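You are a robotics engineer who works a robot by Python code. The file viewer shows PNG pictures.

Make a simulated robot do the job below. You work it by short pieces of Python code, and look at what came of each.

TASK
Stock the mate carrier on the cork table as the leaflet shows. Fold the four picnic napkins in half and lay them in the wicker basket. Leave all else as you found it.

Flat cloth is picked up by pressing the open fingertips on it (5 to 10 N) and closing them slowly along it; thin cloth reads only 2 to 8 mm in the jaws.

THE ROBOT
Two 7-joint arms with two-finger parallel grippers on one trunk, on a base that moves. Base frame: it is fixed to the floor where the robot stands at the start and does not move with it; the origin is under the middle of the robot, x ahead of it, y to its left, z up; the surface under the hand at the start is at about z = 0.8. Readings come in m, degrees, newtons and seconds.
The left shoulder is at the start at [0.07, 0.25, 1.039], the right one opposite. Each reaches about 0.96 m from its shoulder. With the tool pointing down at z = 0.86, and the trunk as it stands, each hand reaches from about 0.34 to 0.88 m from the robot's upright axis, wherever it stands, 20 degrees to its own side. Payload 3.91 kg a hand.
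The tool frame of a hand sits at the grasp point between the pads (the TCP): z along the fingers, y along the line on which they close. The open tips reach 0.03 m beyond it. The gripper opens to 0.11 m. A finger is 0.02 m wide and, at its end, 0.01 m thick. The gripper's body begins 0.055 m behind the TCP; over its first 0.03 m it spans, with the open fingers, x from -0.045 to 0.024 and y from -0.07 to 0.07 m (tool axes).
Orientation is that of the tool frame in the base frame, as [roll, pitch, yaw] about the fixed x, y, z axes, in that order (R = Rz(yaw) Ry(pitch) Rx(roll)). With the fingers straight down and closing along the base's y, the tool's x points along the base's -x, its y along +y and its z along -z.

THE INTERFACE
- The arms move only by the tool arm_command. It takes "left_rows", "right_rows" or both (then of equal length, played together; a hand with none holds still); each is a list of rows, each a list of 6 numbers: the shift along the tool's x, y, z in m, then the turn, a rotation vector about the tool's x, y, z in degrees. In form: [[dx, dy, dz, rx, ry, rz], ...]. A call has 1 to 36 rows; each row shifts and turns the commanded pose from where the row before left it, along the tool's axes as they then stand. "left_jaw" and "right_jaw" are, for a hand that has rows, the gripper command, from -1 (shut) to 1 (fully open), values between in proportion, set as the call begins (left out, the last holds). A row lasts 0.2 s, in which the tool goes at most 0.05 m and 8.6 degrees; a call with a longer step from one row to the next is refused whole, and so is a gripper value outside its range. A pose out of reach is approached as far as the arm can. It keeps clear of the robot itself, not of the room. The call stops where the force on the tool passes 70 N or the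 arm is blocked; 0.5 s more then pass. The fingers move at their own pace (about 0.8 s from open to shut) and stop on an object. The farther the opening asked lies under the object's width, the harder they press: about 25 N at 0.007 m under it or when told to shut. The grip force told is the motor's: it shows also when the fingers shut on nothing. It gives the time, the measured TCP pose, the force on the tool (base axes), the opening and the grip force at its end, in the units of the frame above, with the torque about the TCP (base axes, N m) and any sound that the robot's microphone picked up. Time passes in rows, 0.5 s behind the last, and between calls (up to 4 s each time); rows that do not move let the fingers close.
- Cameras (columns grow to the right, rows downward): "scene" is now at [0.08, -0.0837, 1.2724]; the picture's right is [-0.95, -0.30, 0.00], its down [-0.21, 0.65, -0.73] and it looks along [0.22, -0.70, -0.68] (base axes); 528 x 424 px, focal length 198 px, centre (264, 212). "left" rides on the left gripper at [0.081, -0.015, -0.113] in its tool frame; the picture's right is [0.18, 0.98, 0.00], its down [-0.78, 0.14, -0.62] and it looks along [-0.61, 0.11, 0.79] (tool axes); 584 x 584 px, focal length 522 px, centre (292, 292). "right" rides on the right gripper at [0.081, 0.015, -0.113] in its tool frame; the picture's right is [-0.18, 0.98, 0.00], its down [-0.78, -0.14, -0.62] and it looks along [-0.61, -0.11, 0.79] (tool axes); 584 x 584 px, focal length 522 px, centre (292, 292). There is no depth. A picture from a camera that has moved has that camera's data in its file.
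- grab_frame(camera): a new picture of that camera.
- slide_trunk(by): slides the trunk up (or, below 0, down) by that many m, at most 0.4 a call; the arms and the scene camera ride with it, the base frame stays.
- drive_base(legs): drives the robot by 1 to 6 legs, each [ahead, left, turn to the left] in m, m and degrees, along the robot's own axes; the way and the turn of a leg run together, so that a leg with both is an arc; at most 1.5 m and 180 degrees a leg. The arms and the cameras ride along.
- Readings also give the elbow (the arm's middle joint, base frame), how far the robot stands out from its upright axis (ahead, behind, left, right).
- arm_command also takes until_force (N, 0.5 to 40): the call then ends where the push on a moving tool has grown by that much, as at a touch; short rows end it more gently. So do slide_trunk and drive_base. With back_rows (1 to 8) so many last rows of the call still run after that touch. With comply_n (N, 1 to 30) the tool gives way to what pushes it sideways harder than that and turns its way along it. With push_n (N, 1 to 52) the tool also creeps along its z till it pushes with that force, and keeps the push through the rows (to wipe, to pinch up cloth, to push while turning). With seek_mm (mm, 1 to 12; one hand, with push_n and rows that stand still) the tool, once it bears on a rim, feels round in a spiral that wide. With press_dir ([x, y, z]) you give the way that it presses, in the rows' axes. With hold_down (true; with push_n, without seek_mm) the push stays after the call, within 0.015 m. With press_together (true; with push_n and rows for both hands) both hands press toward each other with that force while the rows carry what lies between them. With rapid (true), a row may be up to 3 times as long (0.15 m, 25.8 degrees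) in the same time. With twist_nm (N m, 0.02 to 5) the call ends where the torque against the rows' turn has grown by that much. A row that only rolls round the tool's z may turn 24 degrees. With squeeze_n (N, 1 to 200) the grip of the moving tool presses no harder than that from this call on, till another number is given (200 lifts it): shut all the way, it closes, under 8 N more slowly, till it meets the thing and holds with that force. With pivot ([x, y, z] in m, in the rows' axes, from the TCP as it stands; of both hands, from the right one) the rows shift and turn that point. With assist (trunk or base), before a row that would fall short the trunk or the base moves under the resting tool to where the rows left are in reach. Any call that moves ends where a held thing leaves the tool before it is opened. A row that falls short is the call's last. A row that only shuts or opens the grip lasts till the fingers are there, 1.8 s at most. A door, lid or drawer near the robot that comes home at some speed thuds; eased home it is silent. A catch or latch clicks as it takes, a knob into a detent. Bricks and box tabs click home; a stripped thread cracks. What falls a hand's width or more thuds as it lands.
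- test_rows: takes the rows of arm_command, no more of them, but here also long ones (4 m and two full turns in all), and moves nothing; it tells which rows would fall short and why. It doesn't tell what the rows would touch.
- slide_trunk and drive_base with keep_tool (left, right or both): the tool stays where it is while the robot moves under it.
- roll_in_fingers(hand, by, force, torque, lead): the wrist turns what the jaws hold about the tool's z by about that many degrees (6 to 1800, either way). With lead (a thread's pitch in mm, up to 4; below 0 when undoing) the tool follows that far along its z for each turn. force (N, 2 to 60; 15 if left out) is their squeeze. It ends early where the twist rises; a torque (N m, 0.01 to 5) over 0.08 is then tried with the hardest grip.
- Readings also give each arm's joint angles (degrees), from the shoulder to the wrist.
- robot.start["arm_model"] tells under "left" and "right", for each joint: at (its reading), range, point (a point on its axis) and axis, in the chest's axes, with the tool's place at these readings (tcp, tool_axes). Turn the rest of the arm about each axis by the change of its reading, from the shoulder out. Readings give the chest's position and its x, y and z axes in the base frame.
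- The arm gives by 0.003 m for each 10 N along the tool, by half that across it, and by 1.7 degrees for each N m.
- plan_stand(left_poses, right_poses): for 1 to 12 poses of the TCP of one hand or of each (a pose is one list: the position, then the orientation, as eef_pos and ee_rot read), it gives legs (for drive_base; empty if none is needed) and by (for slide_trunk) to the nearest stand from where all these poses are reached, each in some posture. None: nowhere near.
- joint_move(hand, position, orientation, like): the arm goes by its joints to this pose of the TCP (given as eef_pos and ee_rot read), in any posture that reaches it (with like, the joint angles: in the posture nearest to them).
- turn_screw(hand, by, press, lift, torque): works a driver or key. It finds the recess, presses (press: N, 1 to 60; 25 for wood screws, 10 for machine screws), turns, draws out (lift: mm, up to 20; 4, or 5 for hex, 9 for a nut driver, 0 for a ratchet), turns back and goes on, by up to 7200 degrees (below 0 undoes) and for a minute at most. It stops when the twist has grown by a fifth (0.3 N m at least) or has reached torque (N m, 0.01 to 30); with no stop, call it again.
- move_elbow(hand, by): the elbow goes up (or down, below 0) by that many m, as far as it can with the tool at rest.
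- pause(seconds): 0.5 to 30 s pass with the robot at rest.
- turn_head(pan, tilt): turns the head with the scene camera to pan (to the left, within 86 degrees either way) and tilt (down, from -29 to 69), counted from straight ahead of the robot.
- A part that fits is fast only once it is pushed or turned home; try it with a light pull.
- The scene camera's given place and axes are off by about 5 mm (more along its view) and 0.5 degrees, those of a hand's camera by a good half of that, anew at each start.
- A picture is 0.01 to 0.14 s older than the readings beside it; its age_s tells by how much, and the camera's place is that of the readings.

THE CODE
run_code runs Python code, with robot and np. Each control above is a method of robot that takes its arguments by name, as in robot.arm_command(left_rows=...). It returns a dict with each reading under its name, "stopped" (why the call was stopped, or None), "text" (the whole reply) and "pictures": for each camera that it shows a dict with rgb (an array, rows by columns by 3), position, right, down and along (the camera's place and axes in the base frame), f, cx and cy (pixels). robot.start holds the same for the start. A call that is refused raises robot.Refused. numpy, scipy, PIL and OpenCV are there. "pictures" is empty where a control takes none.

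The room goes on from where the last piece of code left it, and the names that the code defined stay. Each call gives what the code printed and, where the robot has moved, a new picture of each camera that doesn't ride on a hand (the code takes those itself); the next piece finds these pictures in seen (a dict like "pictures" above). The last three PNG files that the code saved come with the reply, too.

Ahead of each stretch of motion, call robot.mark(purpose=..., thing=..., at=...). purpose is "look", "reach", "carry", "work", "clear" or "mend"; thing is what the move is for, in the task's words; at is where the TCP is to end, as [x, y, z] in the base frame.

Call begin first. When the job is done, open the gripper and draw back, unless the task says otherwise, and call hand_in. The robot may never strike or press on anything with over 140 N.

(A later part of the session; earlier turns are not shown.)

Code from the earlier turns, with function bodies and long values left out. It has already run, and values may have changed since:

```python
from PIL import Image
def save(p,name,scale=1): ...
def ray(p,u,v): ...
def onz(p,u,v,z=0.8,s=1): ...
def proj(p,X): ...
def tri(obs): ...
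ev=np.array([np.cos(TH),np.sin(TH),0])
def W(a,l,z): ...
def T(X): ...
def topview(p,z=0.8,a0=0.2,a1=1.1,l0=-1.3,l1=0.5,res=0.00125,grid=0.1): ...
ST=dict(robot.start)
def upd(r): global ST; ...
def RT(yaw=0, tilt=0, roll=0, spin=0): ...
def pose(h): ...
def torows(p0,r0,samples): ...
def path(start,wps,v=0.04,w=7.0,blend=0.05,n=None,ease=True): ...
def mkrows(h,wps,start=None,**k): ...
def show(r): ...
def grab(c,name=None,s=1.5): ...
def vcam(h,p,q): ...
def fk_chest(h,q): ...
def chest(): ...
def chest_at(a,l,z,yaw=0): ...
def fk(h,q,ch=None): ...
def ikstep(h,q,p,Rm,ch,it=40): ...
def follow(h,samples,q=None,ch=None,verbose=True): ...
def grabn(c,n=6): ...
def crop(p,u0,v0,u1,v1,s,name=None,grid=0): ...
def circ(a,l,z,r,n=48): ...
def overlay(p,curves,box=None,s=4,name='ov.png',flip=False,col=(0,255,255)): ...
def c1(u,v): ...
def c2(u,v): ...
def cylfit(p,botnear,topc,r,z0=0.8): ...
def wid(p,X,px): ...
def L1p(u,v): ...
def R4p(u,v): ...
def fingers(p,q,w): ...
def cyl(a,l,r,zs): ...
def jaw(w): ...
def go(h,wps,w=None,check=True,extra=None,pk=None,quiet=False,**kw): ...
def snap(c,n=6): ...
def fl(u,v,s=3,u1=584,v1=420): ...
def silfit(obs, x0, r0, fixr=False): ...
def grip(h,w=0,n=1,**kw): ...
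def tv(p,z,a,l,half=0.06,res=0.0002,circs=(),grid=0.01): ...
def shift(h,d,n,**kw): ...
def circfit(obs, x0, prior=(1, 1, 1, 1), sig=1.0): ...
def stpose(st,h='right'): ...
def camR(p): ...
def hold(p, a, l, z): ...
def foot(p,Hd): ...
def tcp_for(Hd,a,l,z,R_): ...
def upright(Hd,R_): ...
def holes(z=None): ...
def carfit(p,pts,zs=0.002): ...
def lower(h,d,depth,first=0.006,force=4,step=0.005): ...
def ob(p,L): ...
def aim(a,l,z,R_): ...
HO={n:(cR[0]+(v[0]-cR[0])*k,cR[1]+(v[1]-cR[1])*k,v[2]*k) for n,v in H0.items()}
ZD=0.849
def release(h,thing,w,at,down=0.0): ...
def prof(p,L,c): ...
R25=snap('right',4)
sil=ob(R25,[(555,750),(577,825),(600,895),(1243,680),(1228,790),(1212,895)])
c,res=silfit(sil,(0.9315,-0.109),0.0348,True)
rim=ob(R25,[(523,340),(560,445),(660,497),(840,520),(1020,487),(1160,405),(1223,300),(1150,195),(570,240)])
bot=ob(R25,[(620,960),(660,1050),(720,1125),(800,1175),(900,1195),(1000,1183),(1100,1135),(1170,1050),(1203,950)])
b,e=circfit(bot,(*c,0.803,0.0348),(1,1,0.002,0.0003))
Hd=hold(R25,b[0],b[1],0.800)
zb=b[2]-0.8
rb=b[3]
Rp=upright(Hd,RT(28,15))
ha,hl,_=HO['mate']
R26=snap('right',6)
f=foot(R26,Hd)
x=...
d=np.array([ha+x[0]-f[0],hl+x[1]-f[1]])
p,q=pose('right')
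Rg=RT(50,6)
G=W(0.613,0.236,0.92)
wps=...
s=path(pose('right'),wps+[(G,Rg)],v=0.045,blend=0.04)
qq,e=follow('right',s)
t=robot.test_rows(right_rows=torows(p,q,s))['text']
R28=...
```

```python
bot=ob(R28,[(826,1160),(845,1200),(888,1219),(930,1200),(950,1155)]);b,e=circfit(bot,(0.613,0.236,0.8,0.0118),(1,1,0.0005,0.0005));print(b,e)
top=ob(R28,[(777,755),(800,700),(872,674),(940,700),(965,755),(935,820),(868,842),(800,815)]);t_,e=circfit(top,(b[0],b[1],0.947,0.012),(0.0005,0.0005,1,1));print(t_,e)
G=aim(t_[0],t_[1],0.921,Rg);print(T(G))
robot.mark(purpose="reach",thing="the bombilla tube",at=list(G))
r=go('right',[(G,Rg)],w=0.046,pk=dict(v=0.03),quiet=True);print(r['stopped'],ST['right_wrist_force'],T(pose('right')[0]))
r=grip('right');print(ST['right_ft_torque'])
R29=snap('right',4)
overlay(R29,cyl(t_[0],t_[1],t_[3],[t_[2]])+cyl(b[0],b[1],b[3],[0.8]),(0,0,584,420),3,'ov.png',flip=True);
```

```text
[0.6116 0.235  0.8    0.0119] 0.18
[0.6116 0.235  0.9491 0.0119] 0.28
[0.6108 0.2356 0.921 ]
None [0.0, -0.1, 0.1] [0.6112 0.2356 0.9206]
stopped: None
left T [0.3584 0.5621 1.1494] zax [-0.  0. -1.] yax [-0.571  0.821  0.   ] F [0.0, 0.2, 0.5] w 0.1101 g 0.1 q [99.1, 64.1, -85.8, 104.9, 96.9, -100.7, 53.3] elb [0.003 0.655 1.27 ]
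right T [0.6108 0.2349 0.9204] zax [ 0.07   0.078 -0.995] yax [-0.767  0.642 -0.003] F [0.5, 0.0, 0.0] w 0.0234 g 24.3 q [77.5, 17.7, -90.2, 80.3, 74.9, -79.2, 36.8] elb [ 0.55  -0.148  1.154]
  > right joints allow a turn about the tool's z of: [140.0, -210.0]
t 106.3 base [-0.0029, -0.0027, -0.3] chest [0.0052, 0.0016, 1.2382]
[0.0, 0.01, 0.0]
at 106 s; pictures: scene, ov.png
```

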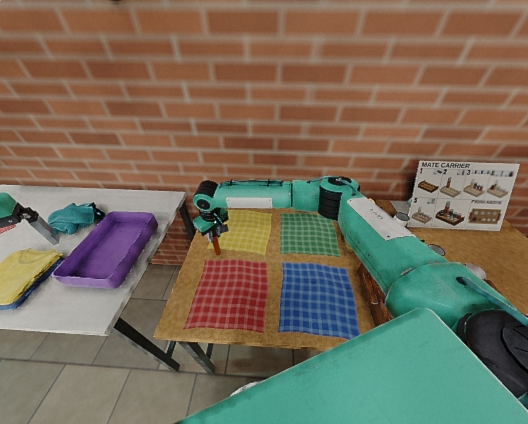

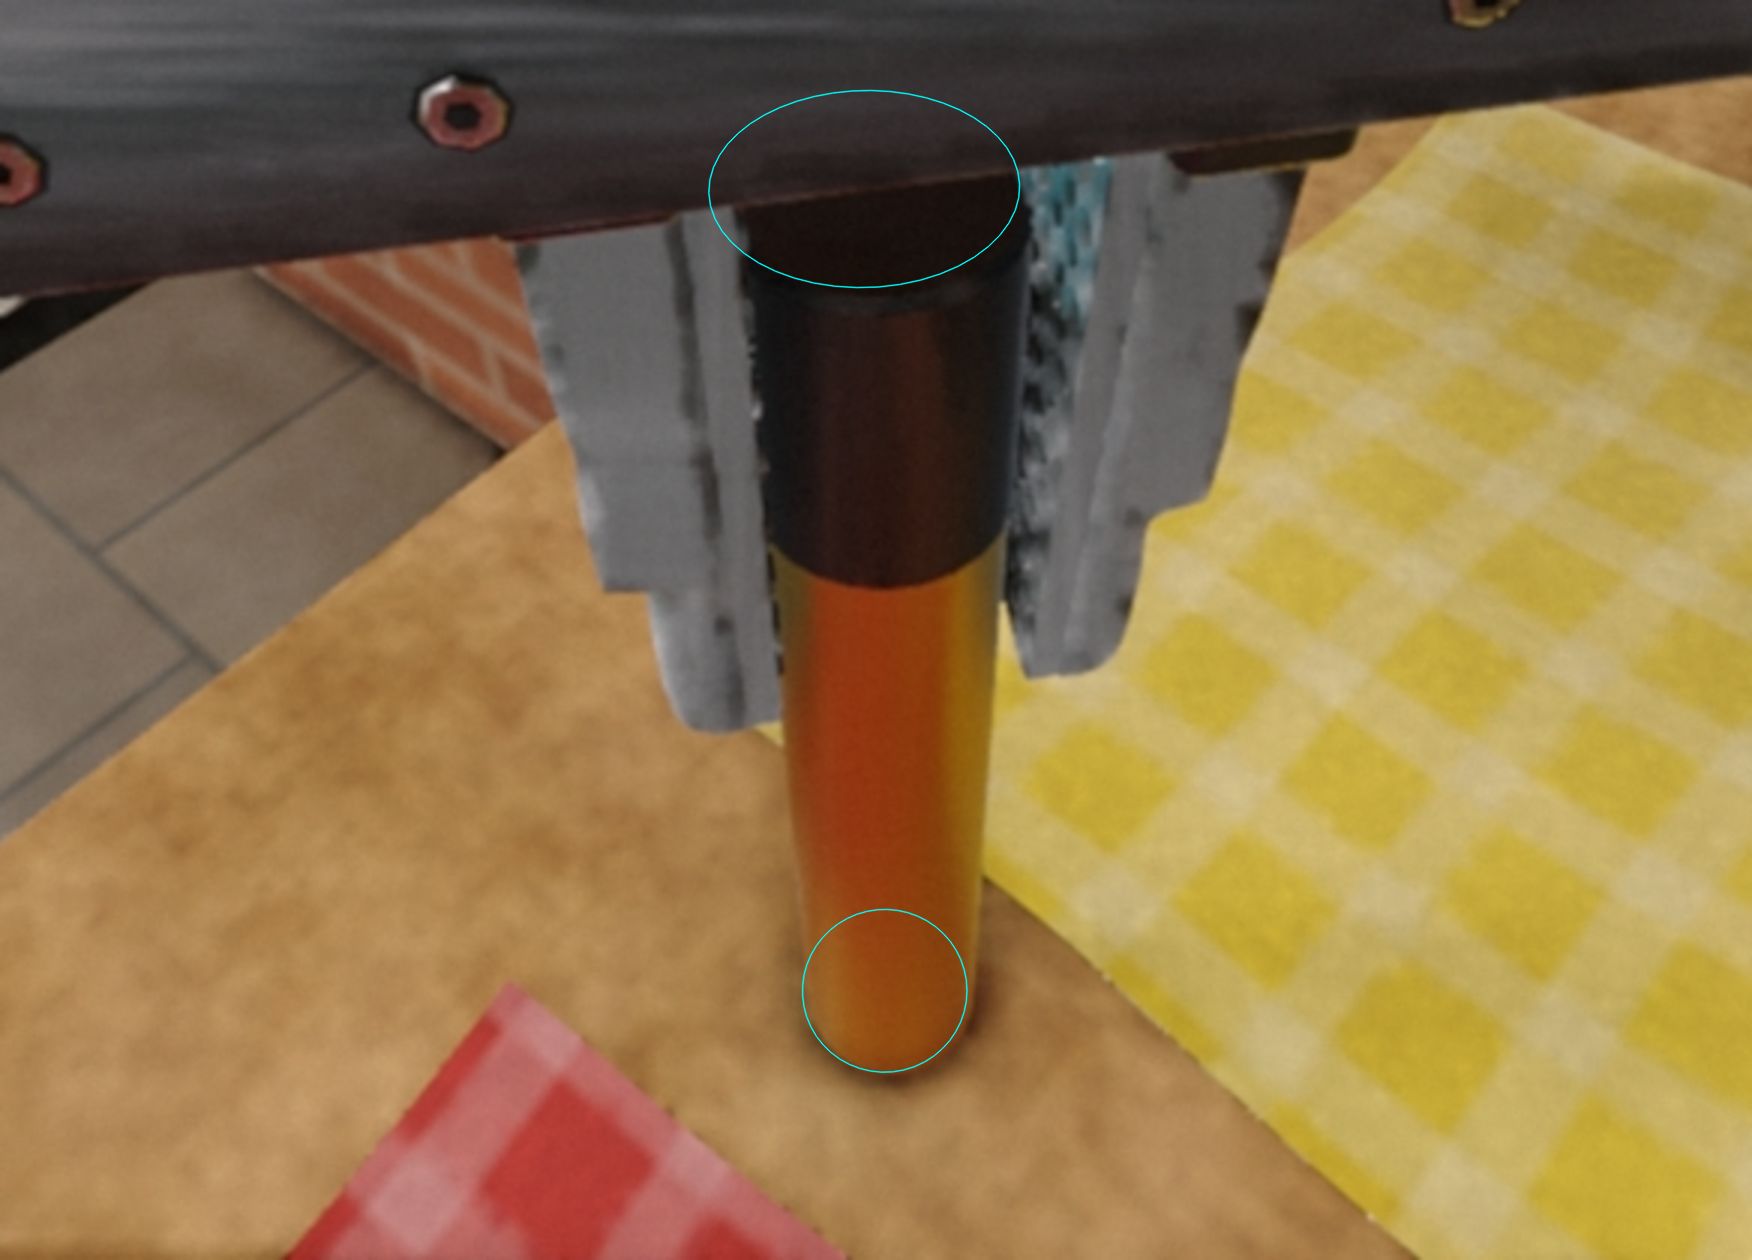

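```python
Hd=hold(R29,0.6118,0.2346,0.800)
Rp=upright(Hd,RT(50,6));ha,hl,_=HO['bomb'];ha+=0.0005;hl+=0.0005
p,q=pose('right')
wps=[(p+[0,0,0.04],q),tcp_for(Hd,0.56,0.05,0.93,q),tcp_for(Hd,0.45,-0.28,0.975,Rp),tcp_for(Hd,0.412,-0.39,0.975,Rp),tcp_for(Hd,ha,hl,0.95,Rp),tcp_for(Hd,ha,hl,0.860,Rp)]
s=path(pose('right'),wps,v=0.042,blend=0.05);print(len(s));follow('right',s)
robot.mark(purpose="carry",thing="the bombilla tube",at=list(tcp_for(Hd,ha,hl,0.81,Rp)[0]))
r=go('right',wps,pk=dict(v=0.042,blend=0.05))
R30=snap('right',6);f=foot(R30,Hd);print(f)
overlay(R30,holes()+cyl(f[0],f[1],0.0119,[f[2]]),(150,0,430,220),6,'ov.png',flip=True);Image.fromarray(R30['rgb'][419::-1,::-1]).resize((1168,840)).save('ov2.png')
```

```text
23
right [  92.  132. -104.  130.   84.  -76.  -29.] err 0.0001 elbow [ 0.05  -0.583  1.227]
stopped: None
left T [0.3586 0.5608 1.15  ] zax [-0.  0. -1.] yax [-0.571  0.821  0.   ] F [0.0, -0.1, 0.4] w 0.1101 g 0.0 q [99.0, 63.8, -86.2, 104.4, 96.8, -100.4, 53.0] elb [0.006 0.655 1.271]
right T [ 0.412  -0.4512  0.9794] zax [ 0.069  0.083 -0.994] yax [-0.767  0.641  0.   ] F [0.1, -0.1, -0.7] w 0.0234 g 25.0 q [91.0, 132.0, -103.3, 130.4, 84.3, -75.3, -28.5] elb [ 0.051 -0.587  1.23 ]
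  > right joints allow a turn about the tool's z of: [200.0, -140.0]
t 112.0 base [-0.0029, -0.0027, -0.3] chest [0.002, -0.0005, 1.2393]
[ 0.4127 -0.4509  0.859 ]
at 112 s; pictures: scene, ov.png, ov2.png
```

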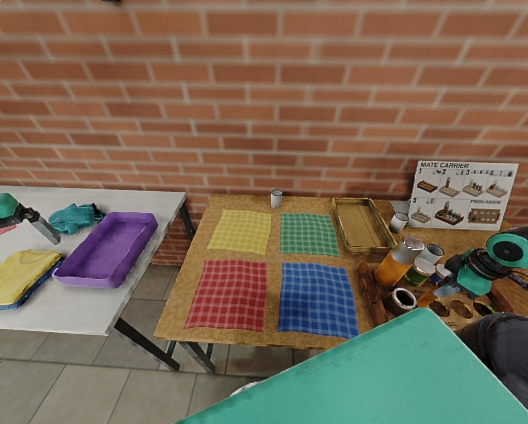

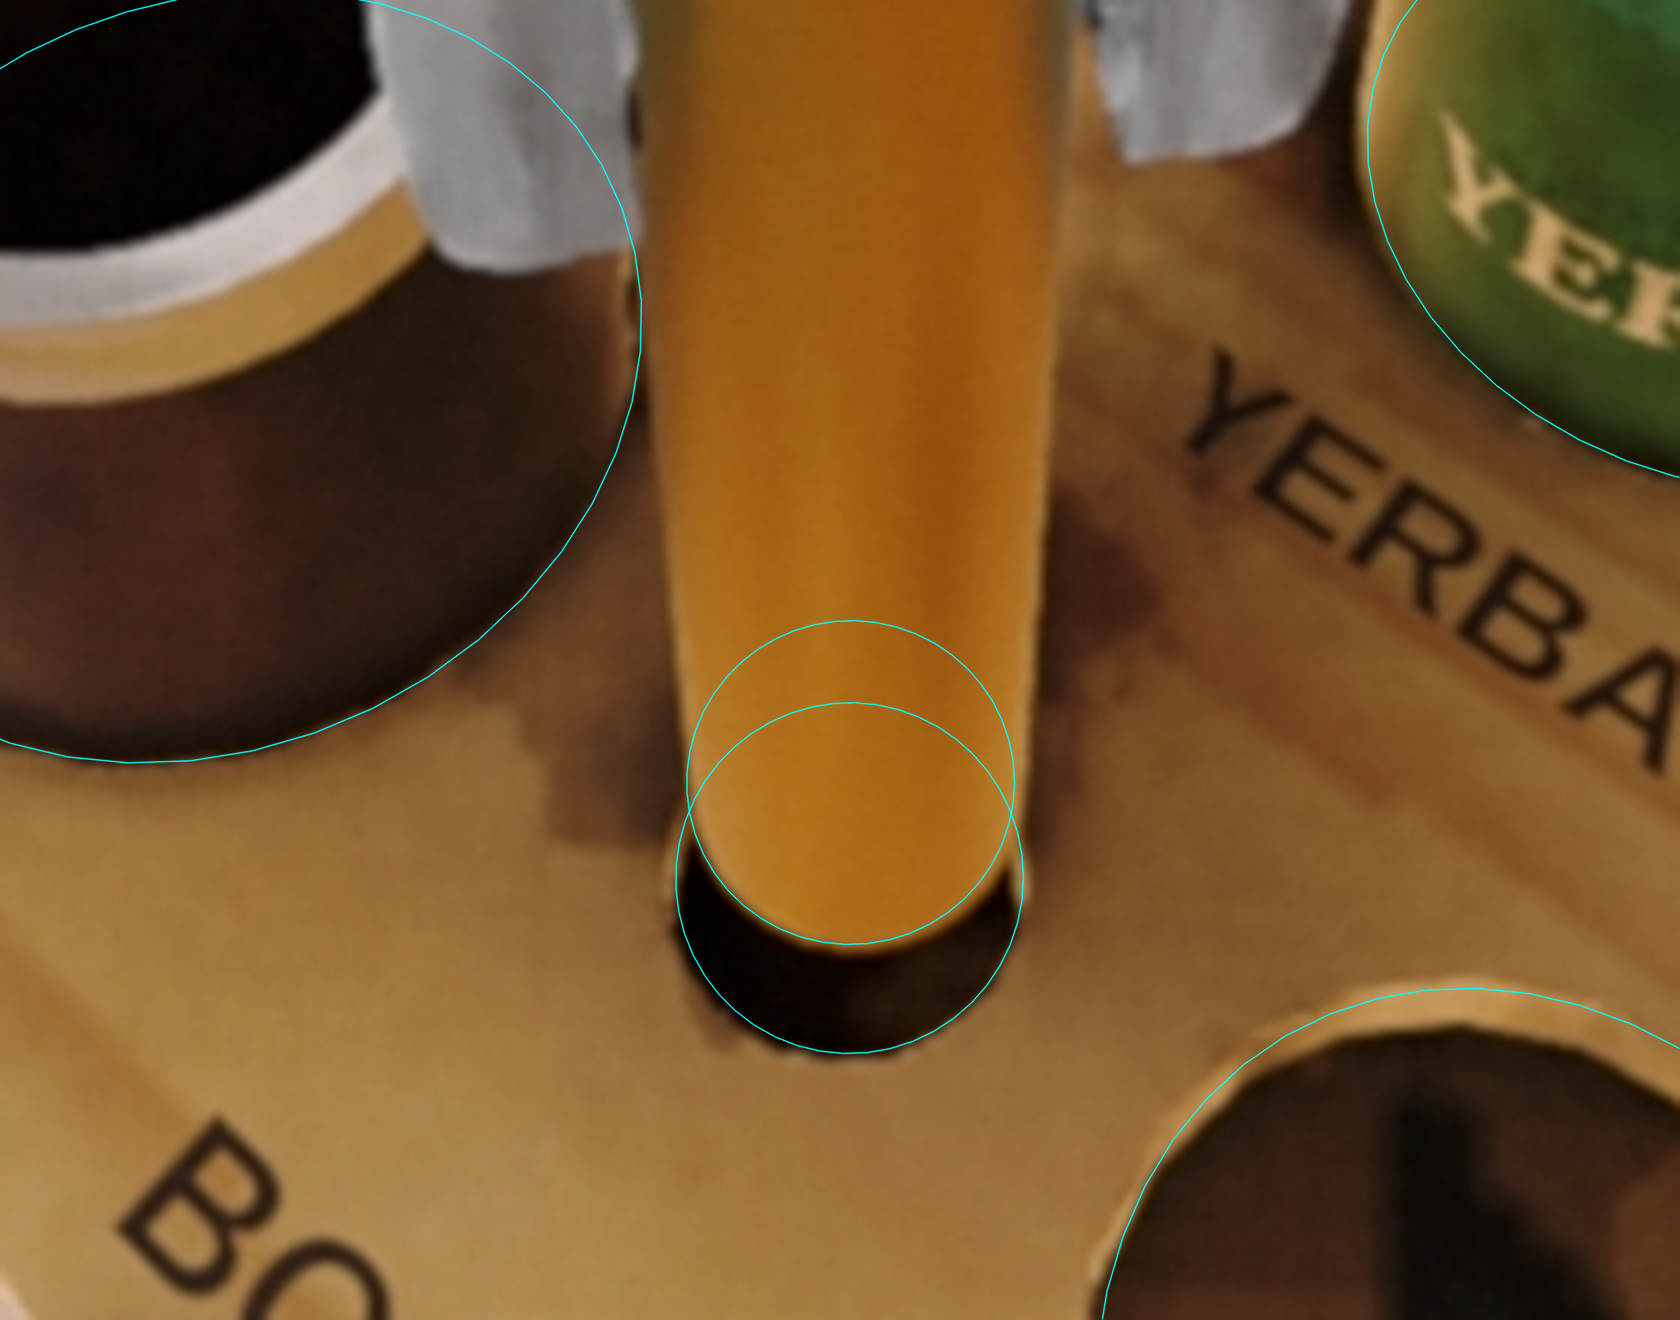

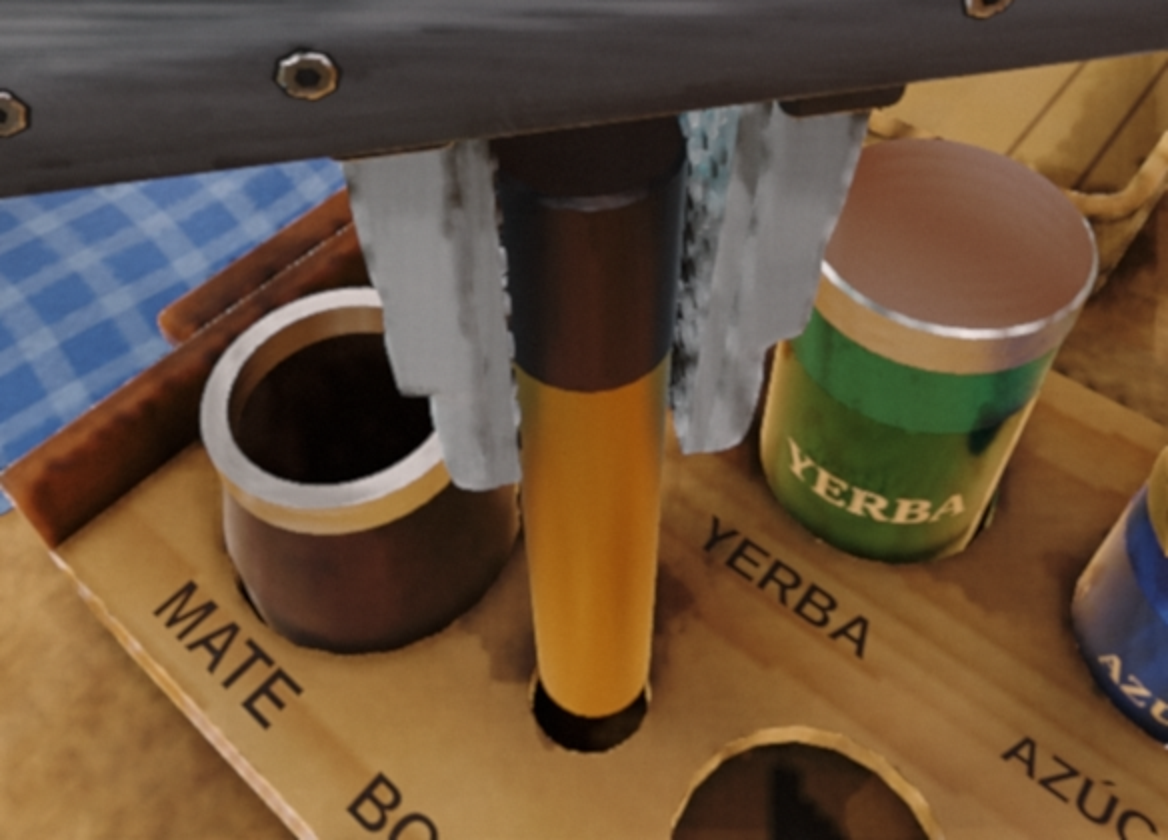

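```python
def ob6(p,L): return [(p,430-u/6,220-v/6) for u,v in L]
hh,e=circfit(ob6(R30,[(664,880),(680,955),(730,1020),(790,1053),(850,1062),(920,1045),(985,995),(1022,930),(1033,870)]),(0.4104,-0.4526,ZD,0.0135),(1,1,1e-5,1));print(hh,e)
ff,e=circfit(ob6(R30,[(690,800),(715,875),(780,932),(855,955),(930,938),(990,890),(1022,820)]),(f[0],f[1],f[2],0.012),(1,1,1e-5,1));print(ff,e)
d=hh[:2]-ff[:2];print(d)
if np.linalg.norm(d)<0.005:
    r=lower('right',d,0.053,first=0.003,force=3)
    R31=snap('right',3);print(foot(R31,Hd));Image.fromarray(R31['rgb'][419::-1,::-1]).resize((1168,840)).save('ov.png')
```

```text
[ 0.4104 -0.4523  0.849   0.0137] 0.2
[ 0.4128 -0.4516  0.859   0.0122] 0.19
[-0.0024 -0.0007]
stopped: stopped in row 11 (right hand): the force on the tool changed by as much as was asked; the commanded pose now lies on the row's line, as far along as the tool got
left T [0.3589 0.5605 1.1499] zax [-0.001  0.001 -1.   ] yax [-0.571  0.821  0.002] F [-0.2, 0.3, 0.3] w 0.1101 g 0.0 q [99.1, 63.8, -86.1, 104.3, 96.9, -100.6, 53.0] elb [0.006 0.655 1.271]
right T [ 0.4089 -0.4514  0.9331] zax [ 0.068  0.084 -0.994] yax [-0.767  0.641  0.002] F [0.2, 0.2, -0.1] w 0.0234 g 24.9 q [90.6, 130.5, -111.3, 128.7, 79.4, -68.5, -27.8] elb [ 0.06  -0.59   1.229]
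  > right joints allow a turn about the tool's z of: [210.0, -140.0]
  > stopped in row 11 (right hand): the force on the tool changed by as much as was asked; the commanded pose now lies on the row's line, as far along as the tool got
t 114.8 base [-0.0029, -0.0027, -0.3] chest [0.0021, -0.0005, 1.2383]
torque [0.0, 0.0, 0.0] went [-0.0031 -0.0001 -0.0463]
[ 0.41   -0.4509  0.8125]
at 115 s; pictures: scene, ov.png
```

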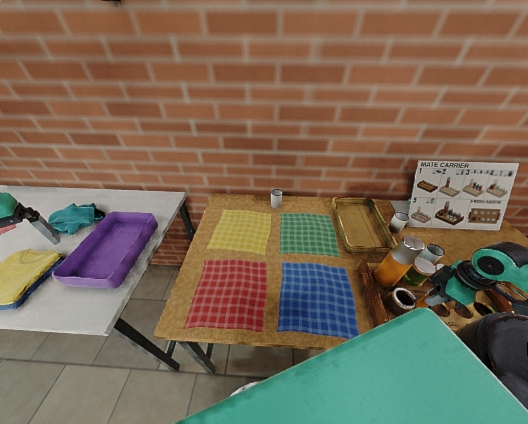

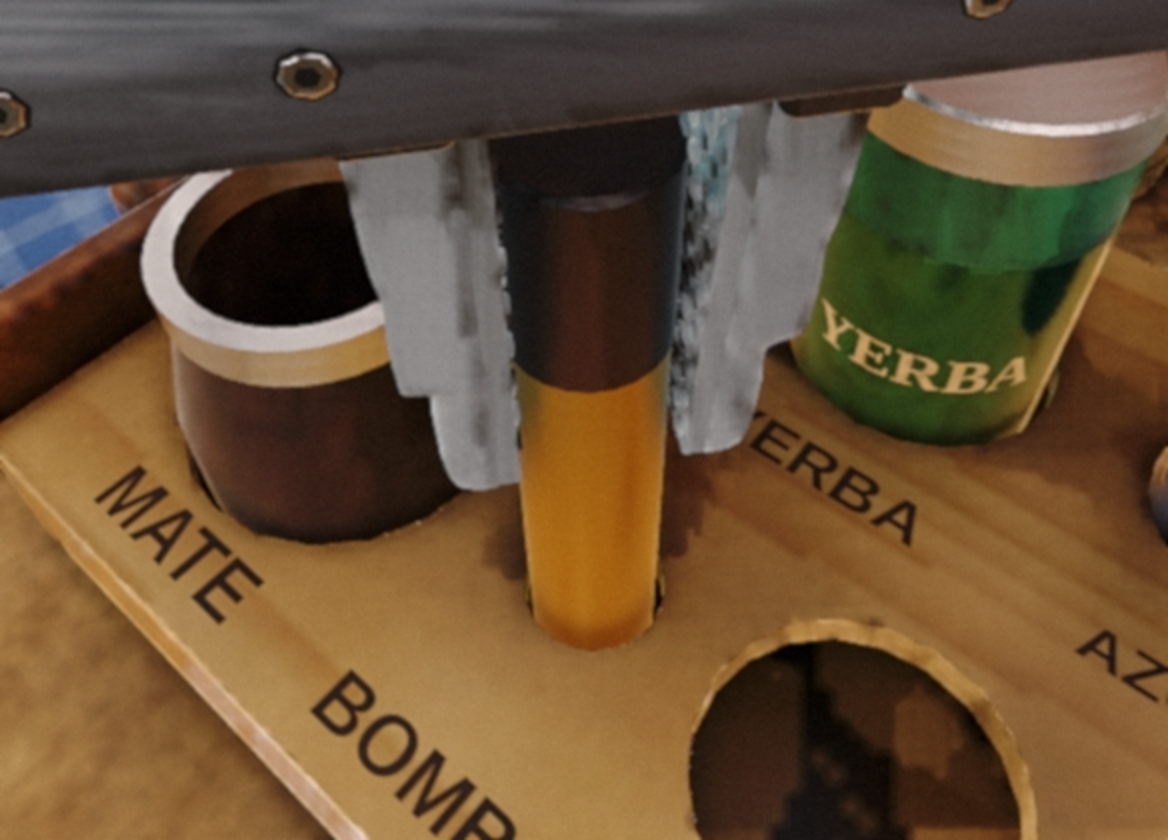

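```python
p,q=pose('right');zt=q.apply([0,0,1])
Rg=RT(14,21);G=aim(0.9305,-0.006,0.877,Rg)-0.003*ev
wps=[(p+[0,0,0.09],q),(W(0.42,-0.447,1.11),q),(W(0.56,-0.33,1.11),RT(38,11)),(G-0.15*Rg.apply([0,0,1]),Rg),(G-0.09*Rg.apply([0,0,1]),Rg)]
s=path(pose('right'),wps+[(G,Rg)],v=0.045,blend=0.04);qq,e=follow('right',s);t=robot.test_rows(right_rows=torows(p,q,s))['text'];print(len(s),t)
s2=path((G,Rg),[(W(0.90,-0.02,0.96),Rg),(W(0.62,-0.49,1.06),RT(65,21)),(W(0.41,-0.52,1.05),RT(88,21)),(W(0.41,-0.51,0.887),RT(88,21))]);follow('right',s2,qq)
if 'every row' in t:
    release('right','the bombilla tube',0.04,p+[0,0,0.09],down=0.0015)
    robot.mark(purpose="reach",thing="the first cup",at=list(G))
    r=go('right',wps[:1],pk=dict(v=0.045,ease=False),quiet=True) if False else None
    r=go('right',wps,pk=dict(v=0.045,blend=0.04))
    R32=snap('right',6)
    overlay(R32,cyl(0.9305,-0.006,0.0276,[0.8,0.881]),(0,0,584,420),3,'ov.png',flip=True);
```

```text
right [ 73.  25. -83.  35.  74. -58.  22.] err 0.0001 elbow [ 0.548 -0.202  1.136]
24 every row is in reach
right [  84.  126. -116.  109.  108.  -58.  -94.] err 0.0 elbow [ 0.09  -0.596  1.255]
open 0.0402 [0.0, -0.2, 0.0] None
stopped: None
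left T [0.3583 0.5615 1.1497] zax [-0.  0. -1.] yax [-0.571  0.821  0.   ] F [-0.1, -0.1, 0.2] w 0.1101 g 0.0 q [98.8, 64.2, -85.5, 104.9, 96.8, -100.8, 53.3] elb [0.003 0.655 1.27 ]
right T [ 0.8965 -0.0135  0.9625] zax [ 0.347  0.09  -0.934] yax [-0.248  0.969  0.002] F [0.1, 0.1, -0.2] w 0.0402 g 0.1 q [78.4, 36.5, -82.4, 58.5, 70.3, -67.4, 33.2] elb [ 0.55  -0.278  1.174]
  > right joints allow a turn about the tool's z of: [140.0, -200.0]
t 121.8 base [-0.0029, -0.0027, -0.3] chest [0.0055, 0.0005, 1.2387]
at 122 s; pictures: scene, ov.png
```

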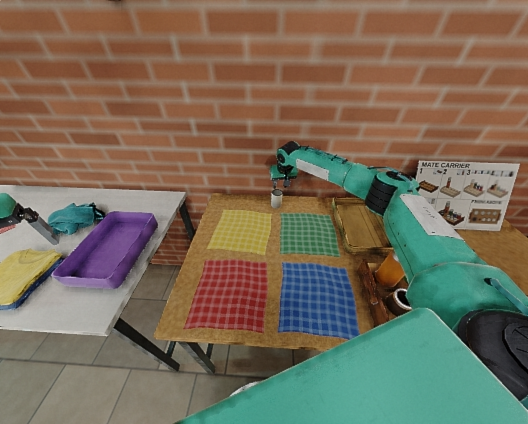

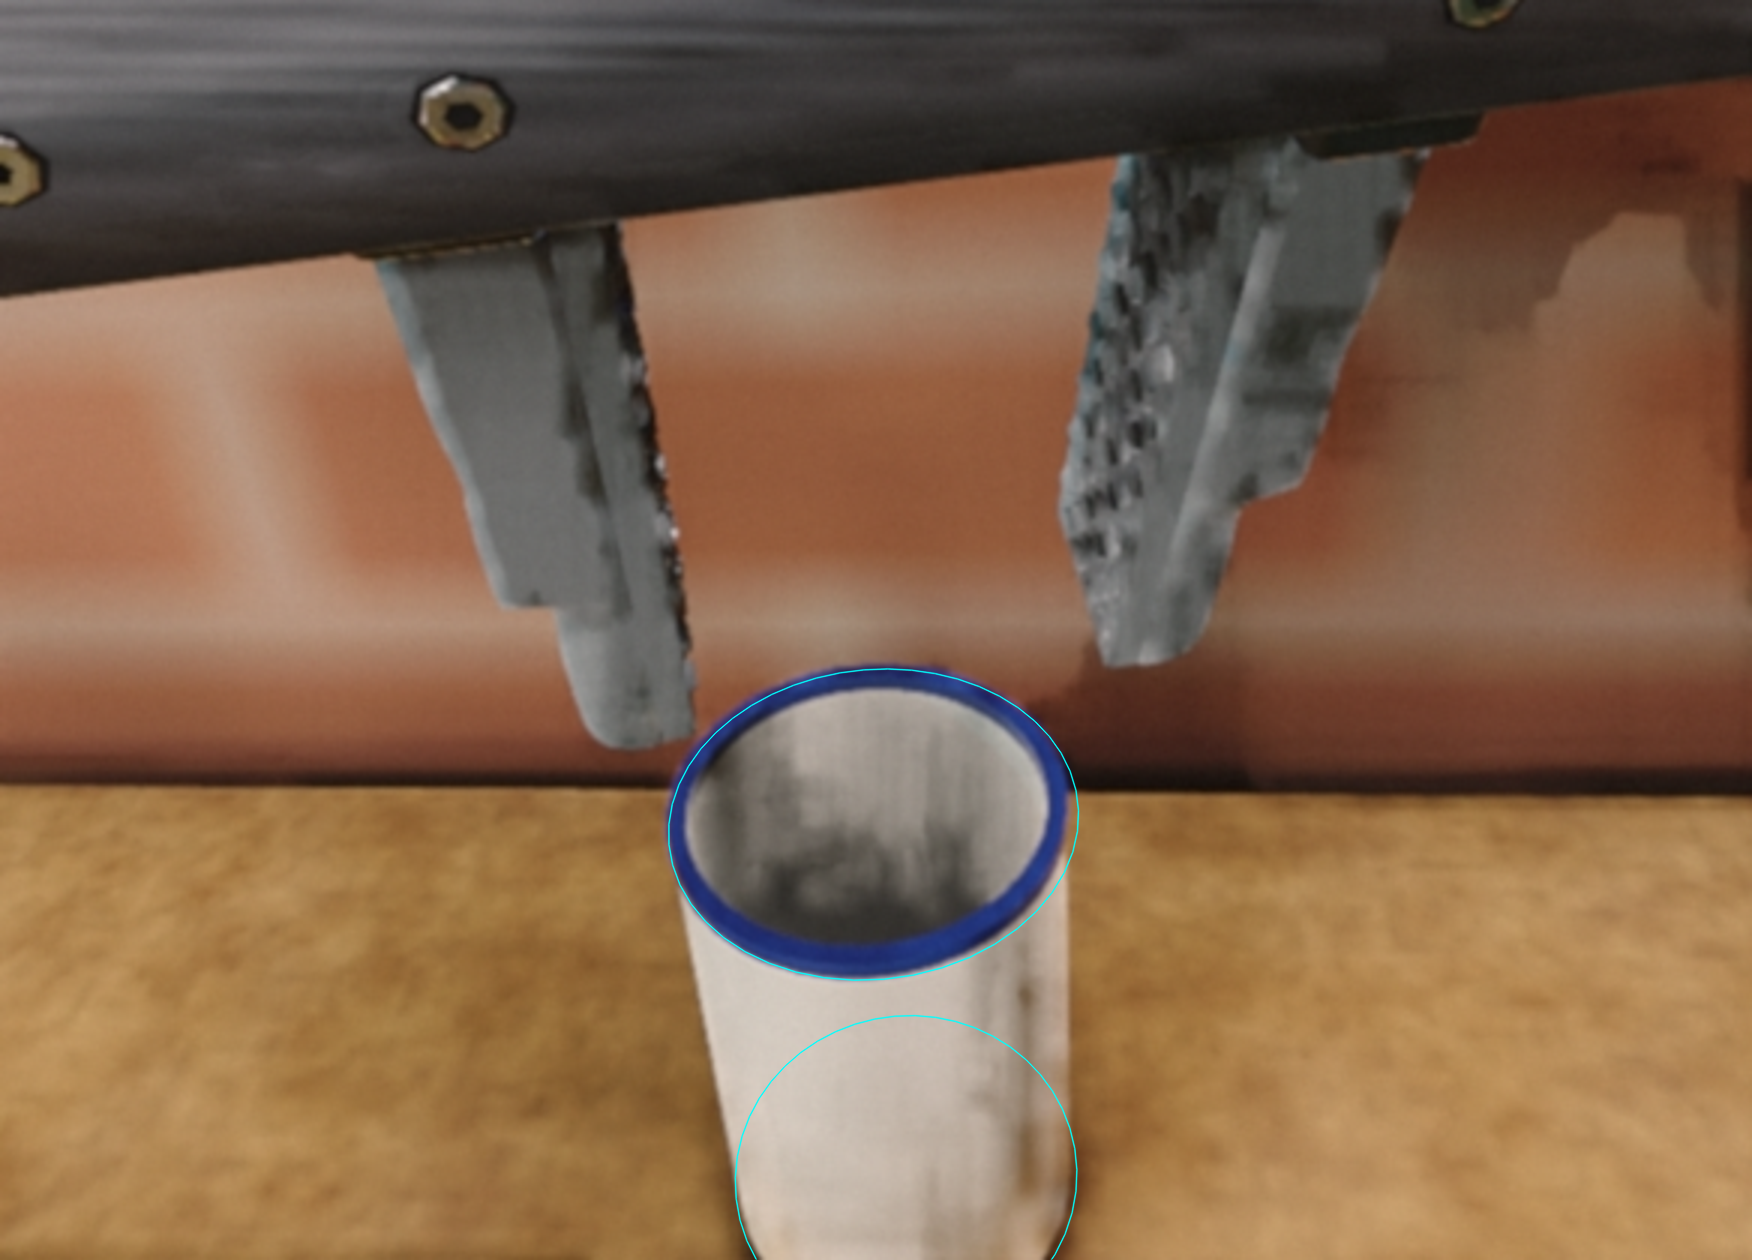

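```python
top=ob(R32,[(666,830),(695,745),(780,685),(885,665),(990,685),(1050,735),(1071,810),(1045,890),(965,955),(860,978),(760,958),(690,900)]);t_,e=circfit(top,(0.9305,-0.006,0.881,0.0275),(1,1,0.001,0.0005));print(t_,e)
G=aim(t_[0],t_[1],0.8765,Rg)-0.003*RT(14,0).apply([-1,0,0]);print(T(G))
robot.mark(purpose="reach",thing="the first cup",at=list(G))
r=go('right',[(G,Rg)],w=0.078,pk=dict(v=0.018),quiet=True);print(r['stopped'],ST['right_wrist_force'],T(pose('right')[0]))
r=grip('right');print(ST['right_ft_torque'])
R33=snap('right',4)
overlay(R33,cyl(t_[0],t_[1],t_[3],[t_[2]])+cyl(t_[0],t_[1],0.0268,[0.8]),(0,0,584,420),3,'ov.png',flip=True);
```

```text
[ 0.9312 -0.0054  0.8811  0.0277] 0.71
[ 0.928  -0.0052  0.8765]
None [0.2, -0.2, 0.1] [ 0.9285 -0.0051  0.876 ]
stopped: None
left T [0.3583 0.5617 1.1496] zax [-0.  0. -1.] yax [-0.571  0.821  0.   ] F [-0.4, -0.1, 0.4] w 0.1101 g 0.0 q [98.8, 64.2, -85.5, 104.9, 96.8, -100.8, 53.3] elb [0.003 0.655 1.27 ]
right T [ 0.9285 -0.0052  0.877 ] zax [ 0.351  0.081 -0.933] yax [-0.241  0.97  -0.007] F [0.0, -0.4, 0.3] w 0.0534 g 24.7 q [73.3, 26.5, -82.5, 38.2, 71.7, -58.6, 24.1] elb [ 0.549 -0.213  1.136]
  > right joints allow a turn about the tool's z of: [150.0, -190.0]
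t 124.9 base [-0.0029, -0.0027, -0.3] chest [0.0056, 0.0007, 1.2386]
[-0.03, 0.07, 0.01]
at 125 s; pictures: scene, ov.png
```

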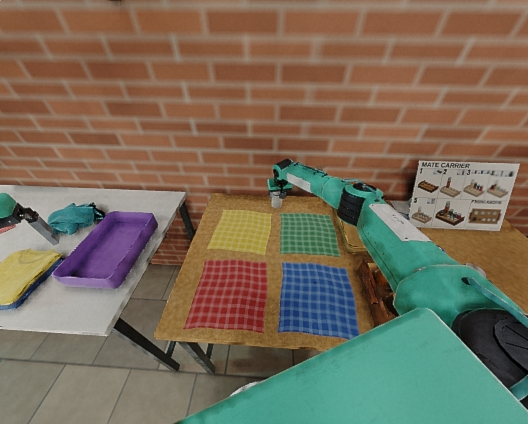

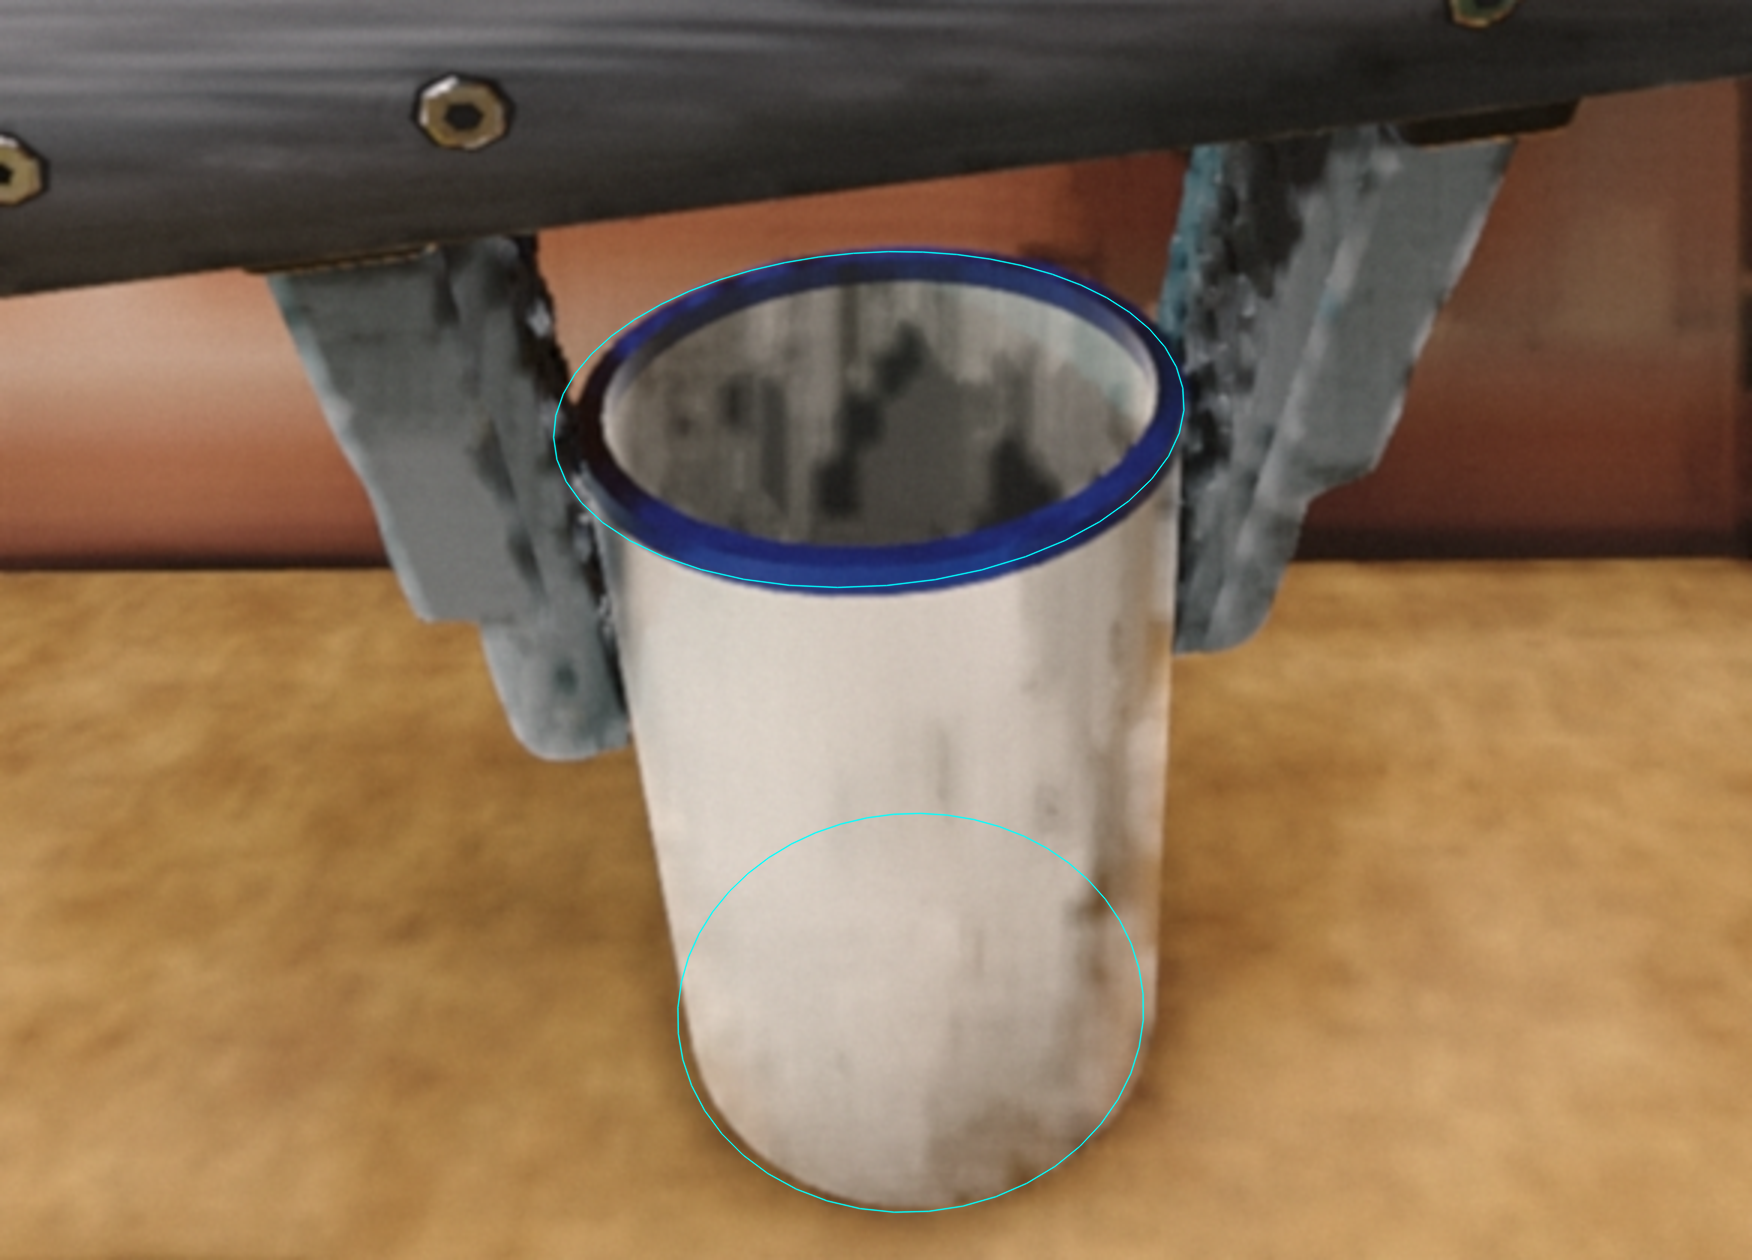

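```python
bot=ob(R33,[(692,1050),(720,1115),(780,1172),(850,1202),(910,1210),(990,1198),(1070,1157),(1125,1100),(1153,1030)]);b,e=circfit(bot,(0.9313,-0.0065,0.80,0.0268),(1,1,0.001,0.0002));print(b,e)
Hd=hold(R33,*b[:3]);rb=b[3]
Rp=upright(Hd,RT(86,21));ha,hl,_=HO['v1']
p,q=pose('right')
wps=[(p+[0,0,0.05]-0.012*ev,q),tcp_for(Hd,0.78,-0.27,0.93,RT(38,21)),tcp_for(Hd,0.62,-0.49,0.975,RT(68,21)),tcp_for(Hd,0.44,-0.52,0.975,Rp),tcp_for(Hd,ha,hl-0.004,0.93,Rp),tcp_for(Hd,ha,hl,0.860,Rp)]
s=path(pose('right'),wps,v=0.043,blend=0.05);print(len(s));follow('right',s)
robot.mark(purpose="carry",thing="the first cup",at=list(tcp_for(Hd,ha,hl,0.81,Rp)[0]))
r=go('right',wps,pk=dict(v=0.043,blend=0.05))
R34=snap('right',6);f=foot(R34,Hd);print(f)
overlay(R34,holes()+cyl(f[0],f[1],rb,[f[2]]),(0,0,584,420),3,'ov.png',flip=True);
```

```text
[ 0.9316 -0.0065  0.8     0.0268] 0.38
24
right [  79.  130. -107.  112.  111.  -62.  -93.] err 0.0002 elbow [ 0.072 -0.587  1.281]
stopped: None
left T [0.3585 0.5605 1.1502] zax [-0.001  0.001 -1.   ] yax [-0.571  0.821  0.002] F [0.0, -0.1, 0.4] w 0.1101 g 0.1 q [98.6, 63.8, -85.6, 104.4, 96.7, -100.6, 53.0] elb [0.006 0.655 1.27 ]
right T [ 0.4059 -0.5117  0.933 ] zax [ 0.033  0.365 -0.93 ] yax [-0.997  0.074 -0.006] F [0.0, -0.1, -0.7] w 0.0534 g 24.6 q [81.0, 130.3, -108.4, 112.1, 109.8, -62.6, -91.8] elb [ 0.064 -0.589  1.272]
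  > right joints allow a turn about the tool's z of: [300.0, -80.0]
t 130.9 base [-0.0029, -0.0027, -0.3] chest [0.0019, -0.0006, 1.2395]
[ 0.4077 -0.5099  0.8561]
at 131 s; pictures: scene, ov.png
```

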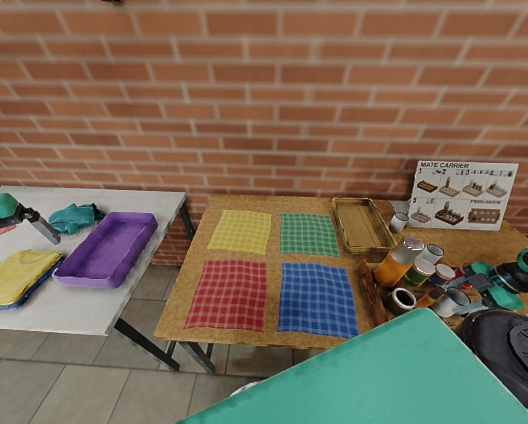

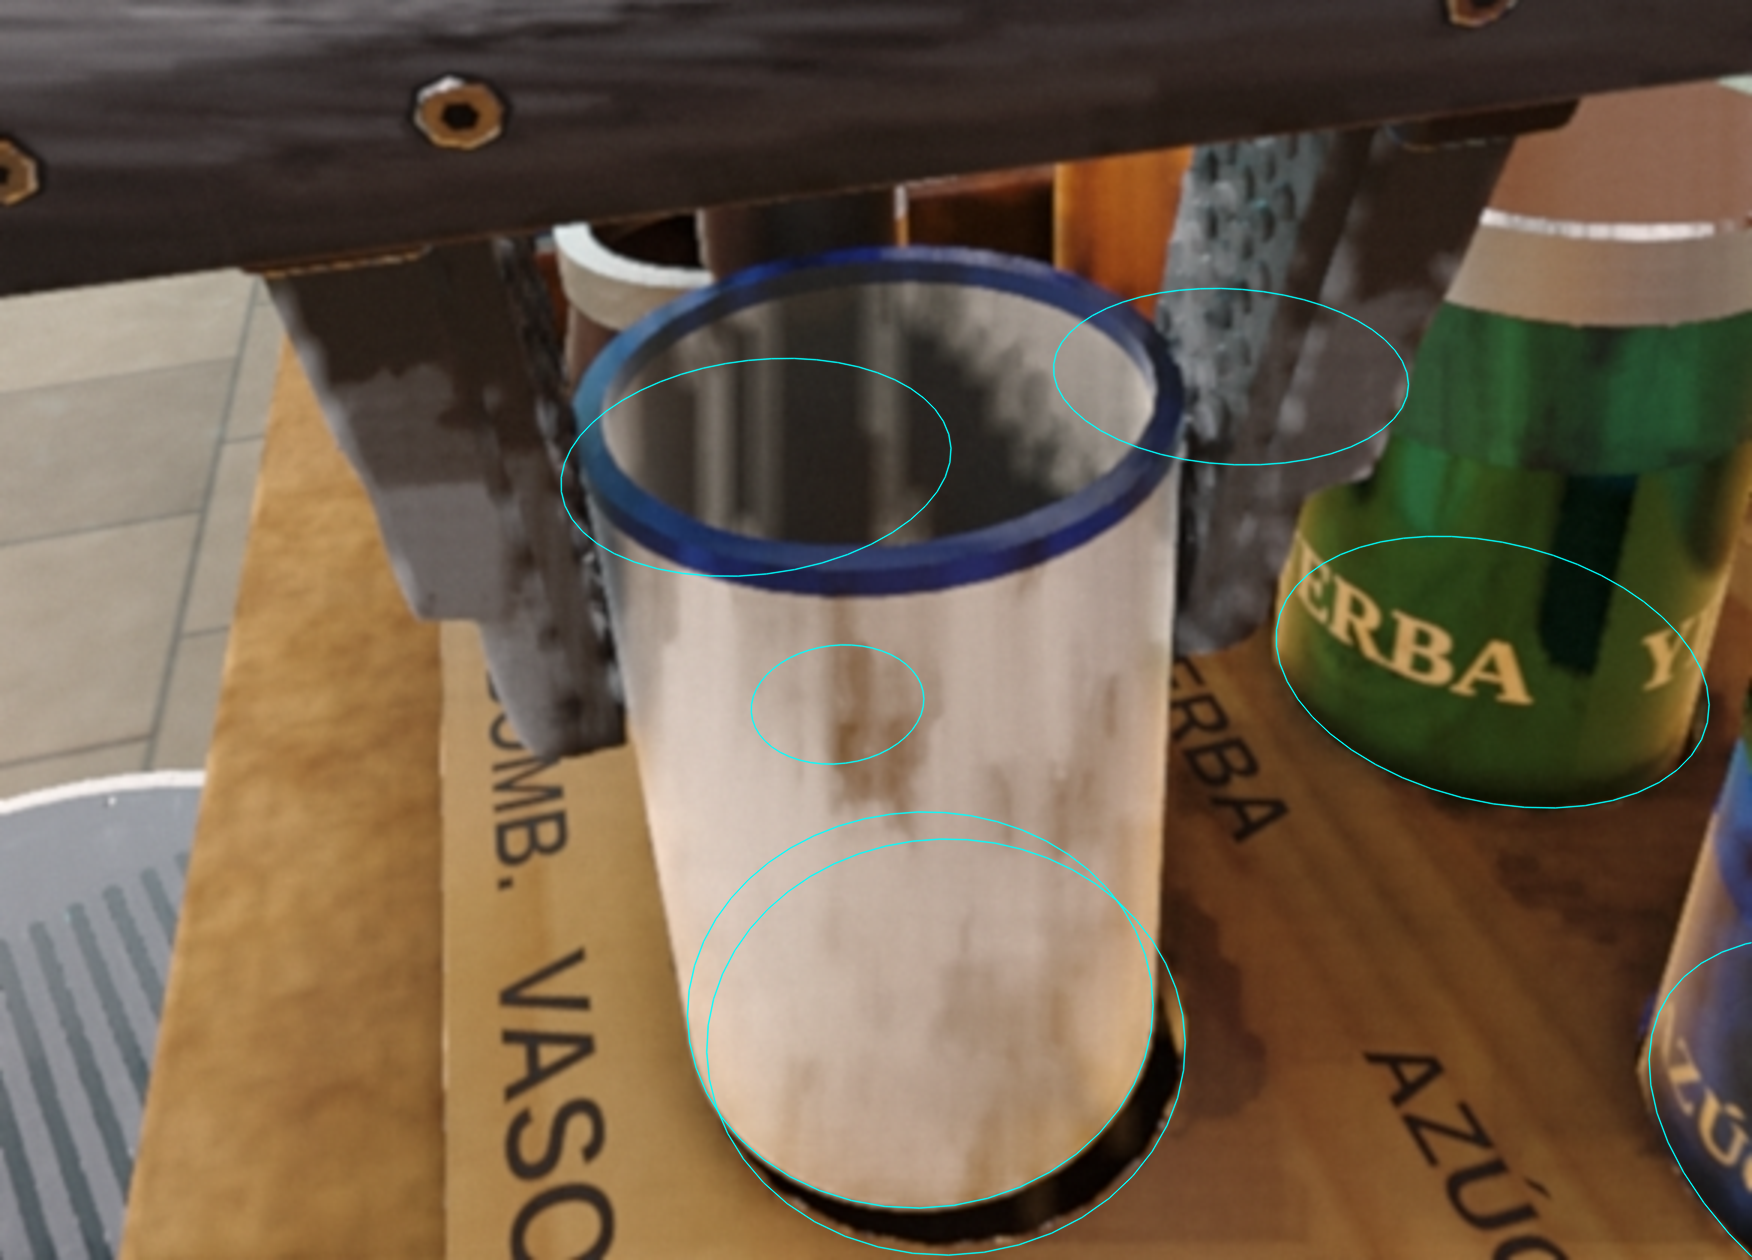

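```python
hh,e=circfit(ob(R34,[(735,1150),(790,1203),(860,1235),(945,1244),(1030,1228),(1110,1183),(1165,1115),(1185,1050)]),(ha,hl,ZD,0.0284),(1,1,0.0003,0.0003));print(hh,e)
d=hh[:2]-f[:2];print(d)
if np.linalg.norm(d)<0.005:
    r=lower('right',d,0.050,first=0.001,force=3)
    R35=snap('right',3);print(foot(R35,Hd));Image.fromarray(R35['rgb'][419::-1,::-1]).resize((1168,840)).save('ov.png')
```

```text
[ 0.4102 -0.5084  0.849   0.0287] 0.5
[0.0025 0.0015]
stopped: stopped in row 4 (right hand): the force on the tool changed by as much as was asked; the commanded pose now lies on the row's line, as far along as the tool got
left T [0.3585 0.5604 1.1502] zax [-0.001  0.001 -1.   ] yax [-0.571  0.821  0.002] F [0.0, 0.3, 0.4] w 0.1101 g 0.1 q [98.6, 63.8, -85.6, 104.4, 96.7, -100.6, 53.0] elb [0.006 0.655 1.27 ]
right T [ 0.4086 -0.5098  0.9276] zax [ 0.033  0.363 -0.931] yax [-0.997  0.074 -0.006] F [-0.6, -0.9, -0.1] w 0.0534 g 24.4 q [81.0, 129.6, -109.1, 111.9, 109.5, -61.7, -91.5] elb [ 0.069 -0.59   1.271]
  > right joints allow a turn about the tool's z of: [300.0, -80.0]
  > stopped in row 4 (right hand): the force on the tool changed by as much as was asked; the commanded pose now lies on the row's line, as far along as the tool got
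t 132.1 base [-0.0029, -0.0027, -0.3] chest [0.0018, -0.0006, 1.2395]
torque [-0.05, 0.02, -0.01] went [ 0.0027  0.0019 -0.0054]
[ 0.41   -0.5086  0.8505]
at 132 s; pictures: scene, ov.png
```

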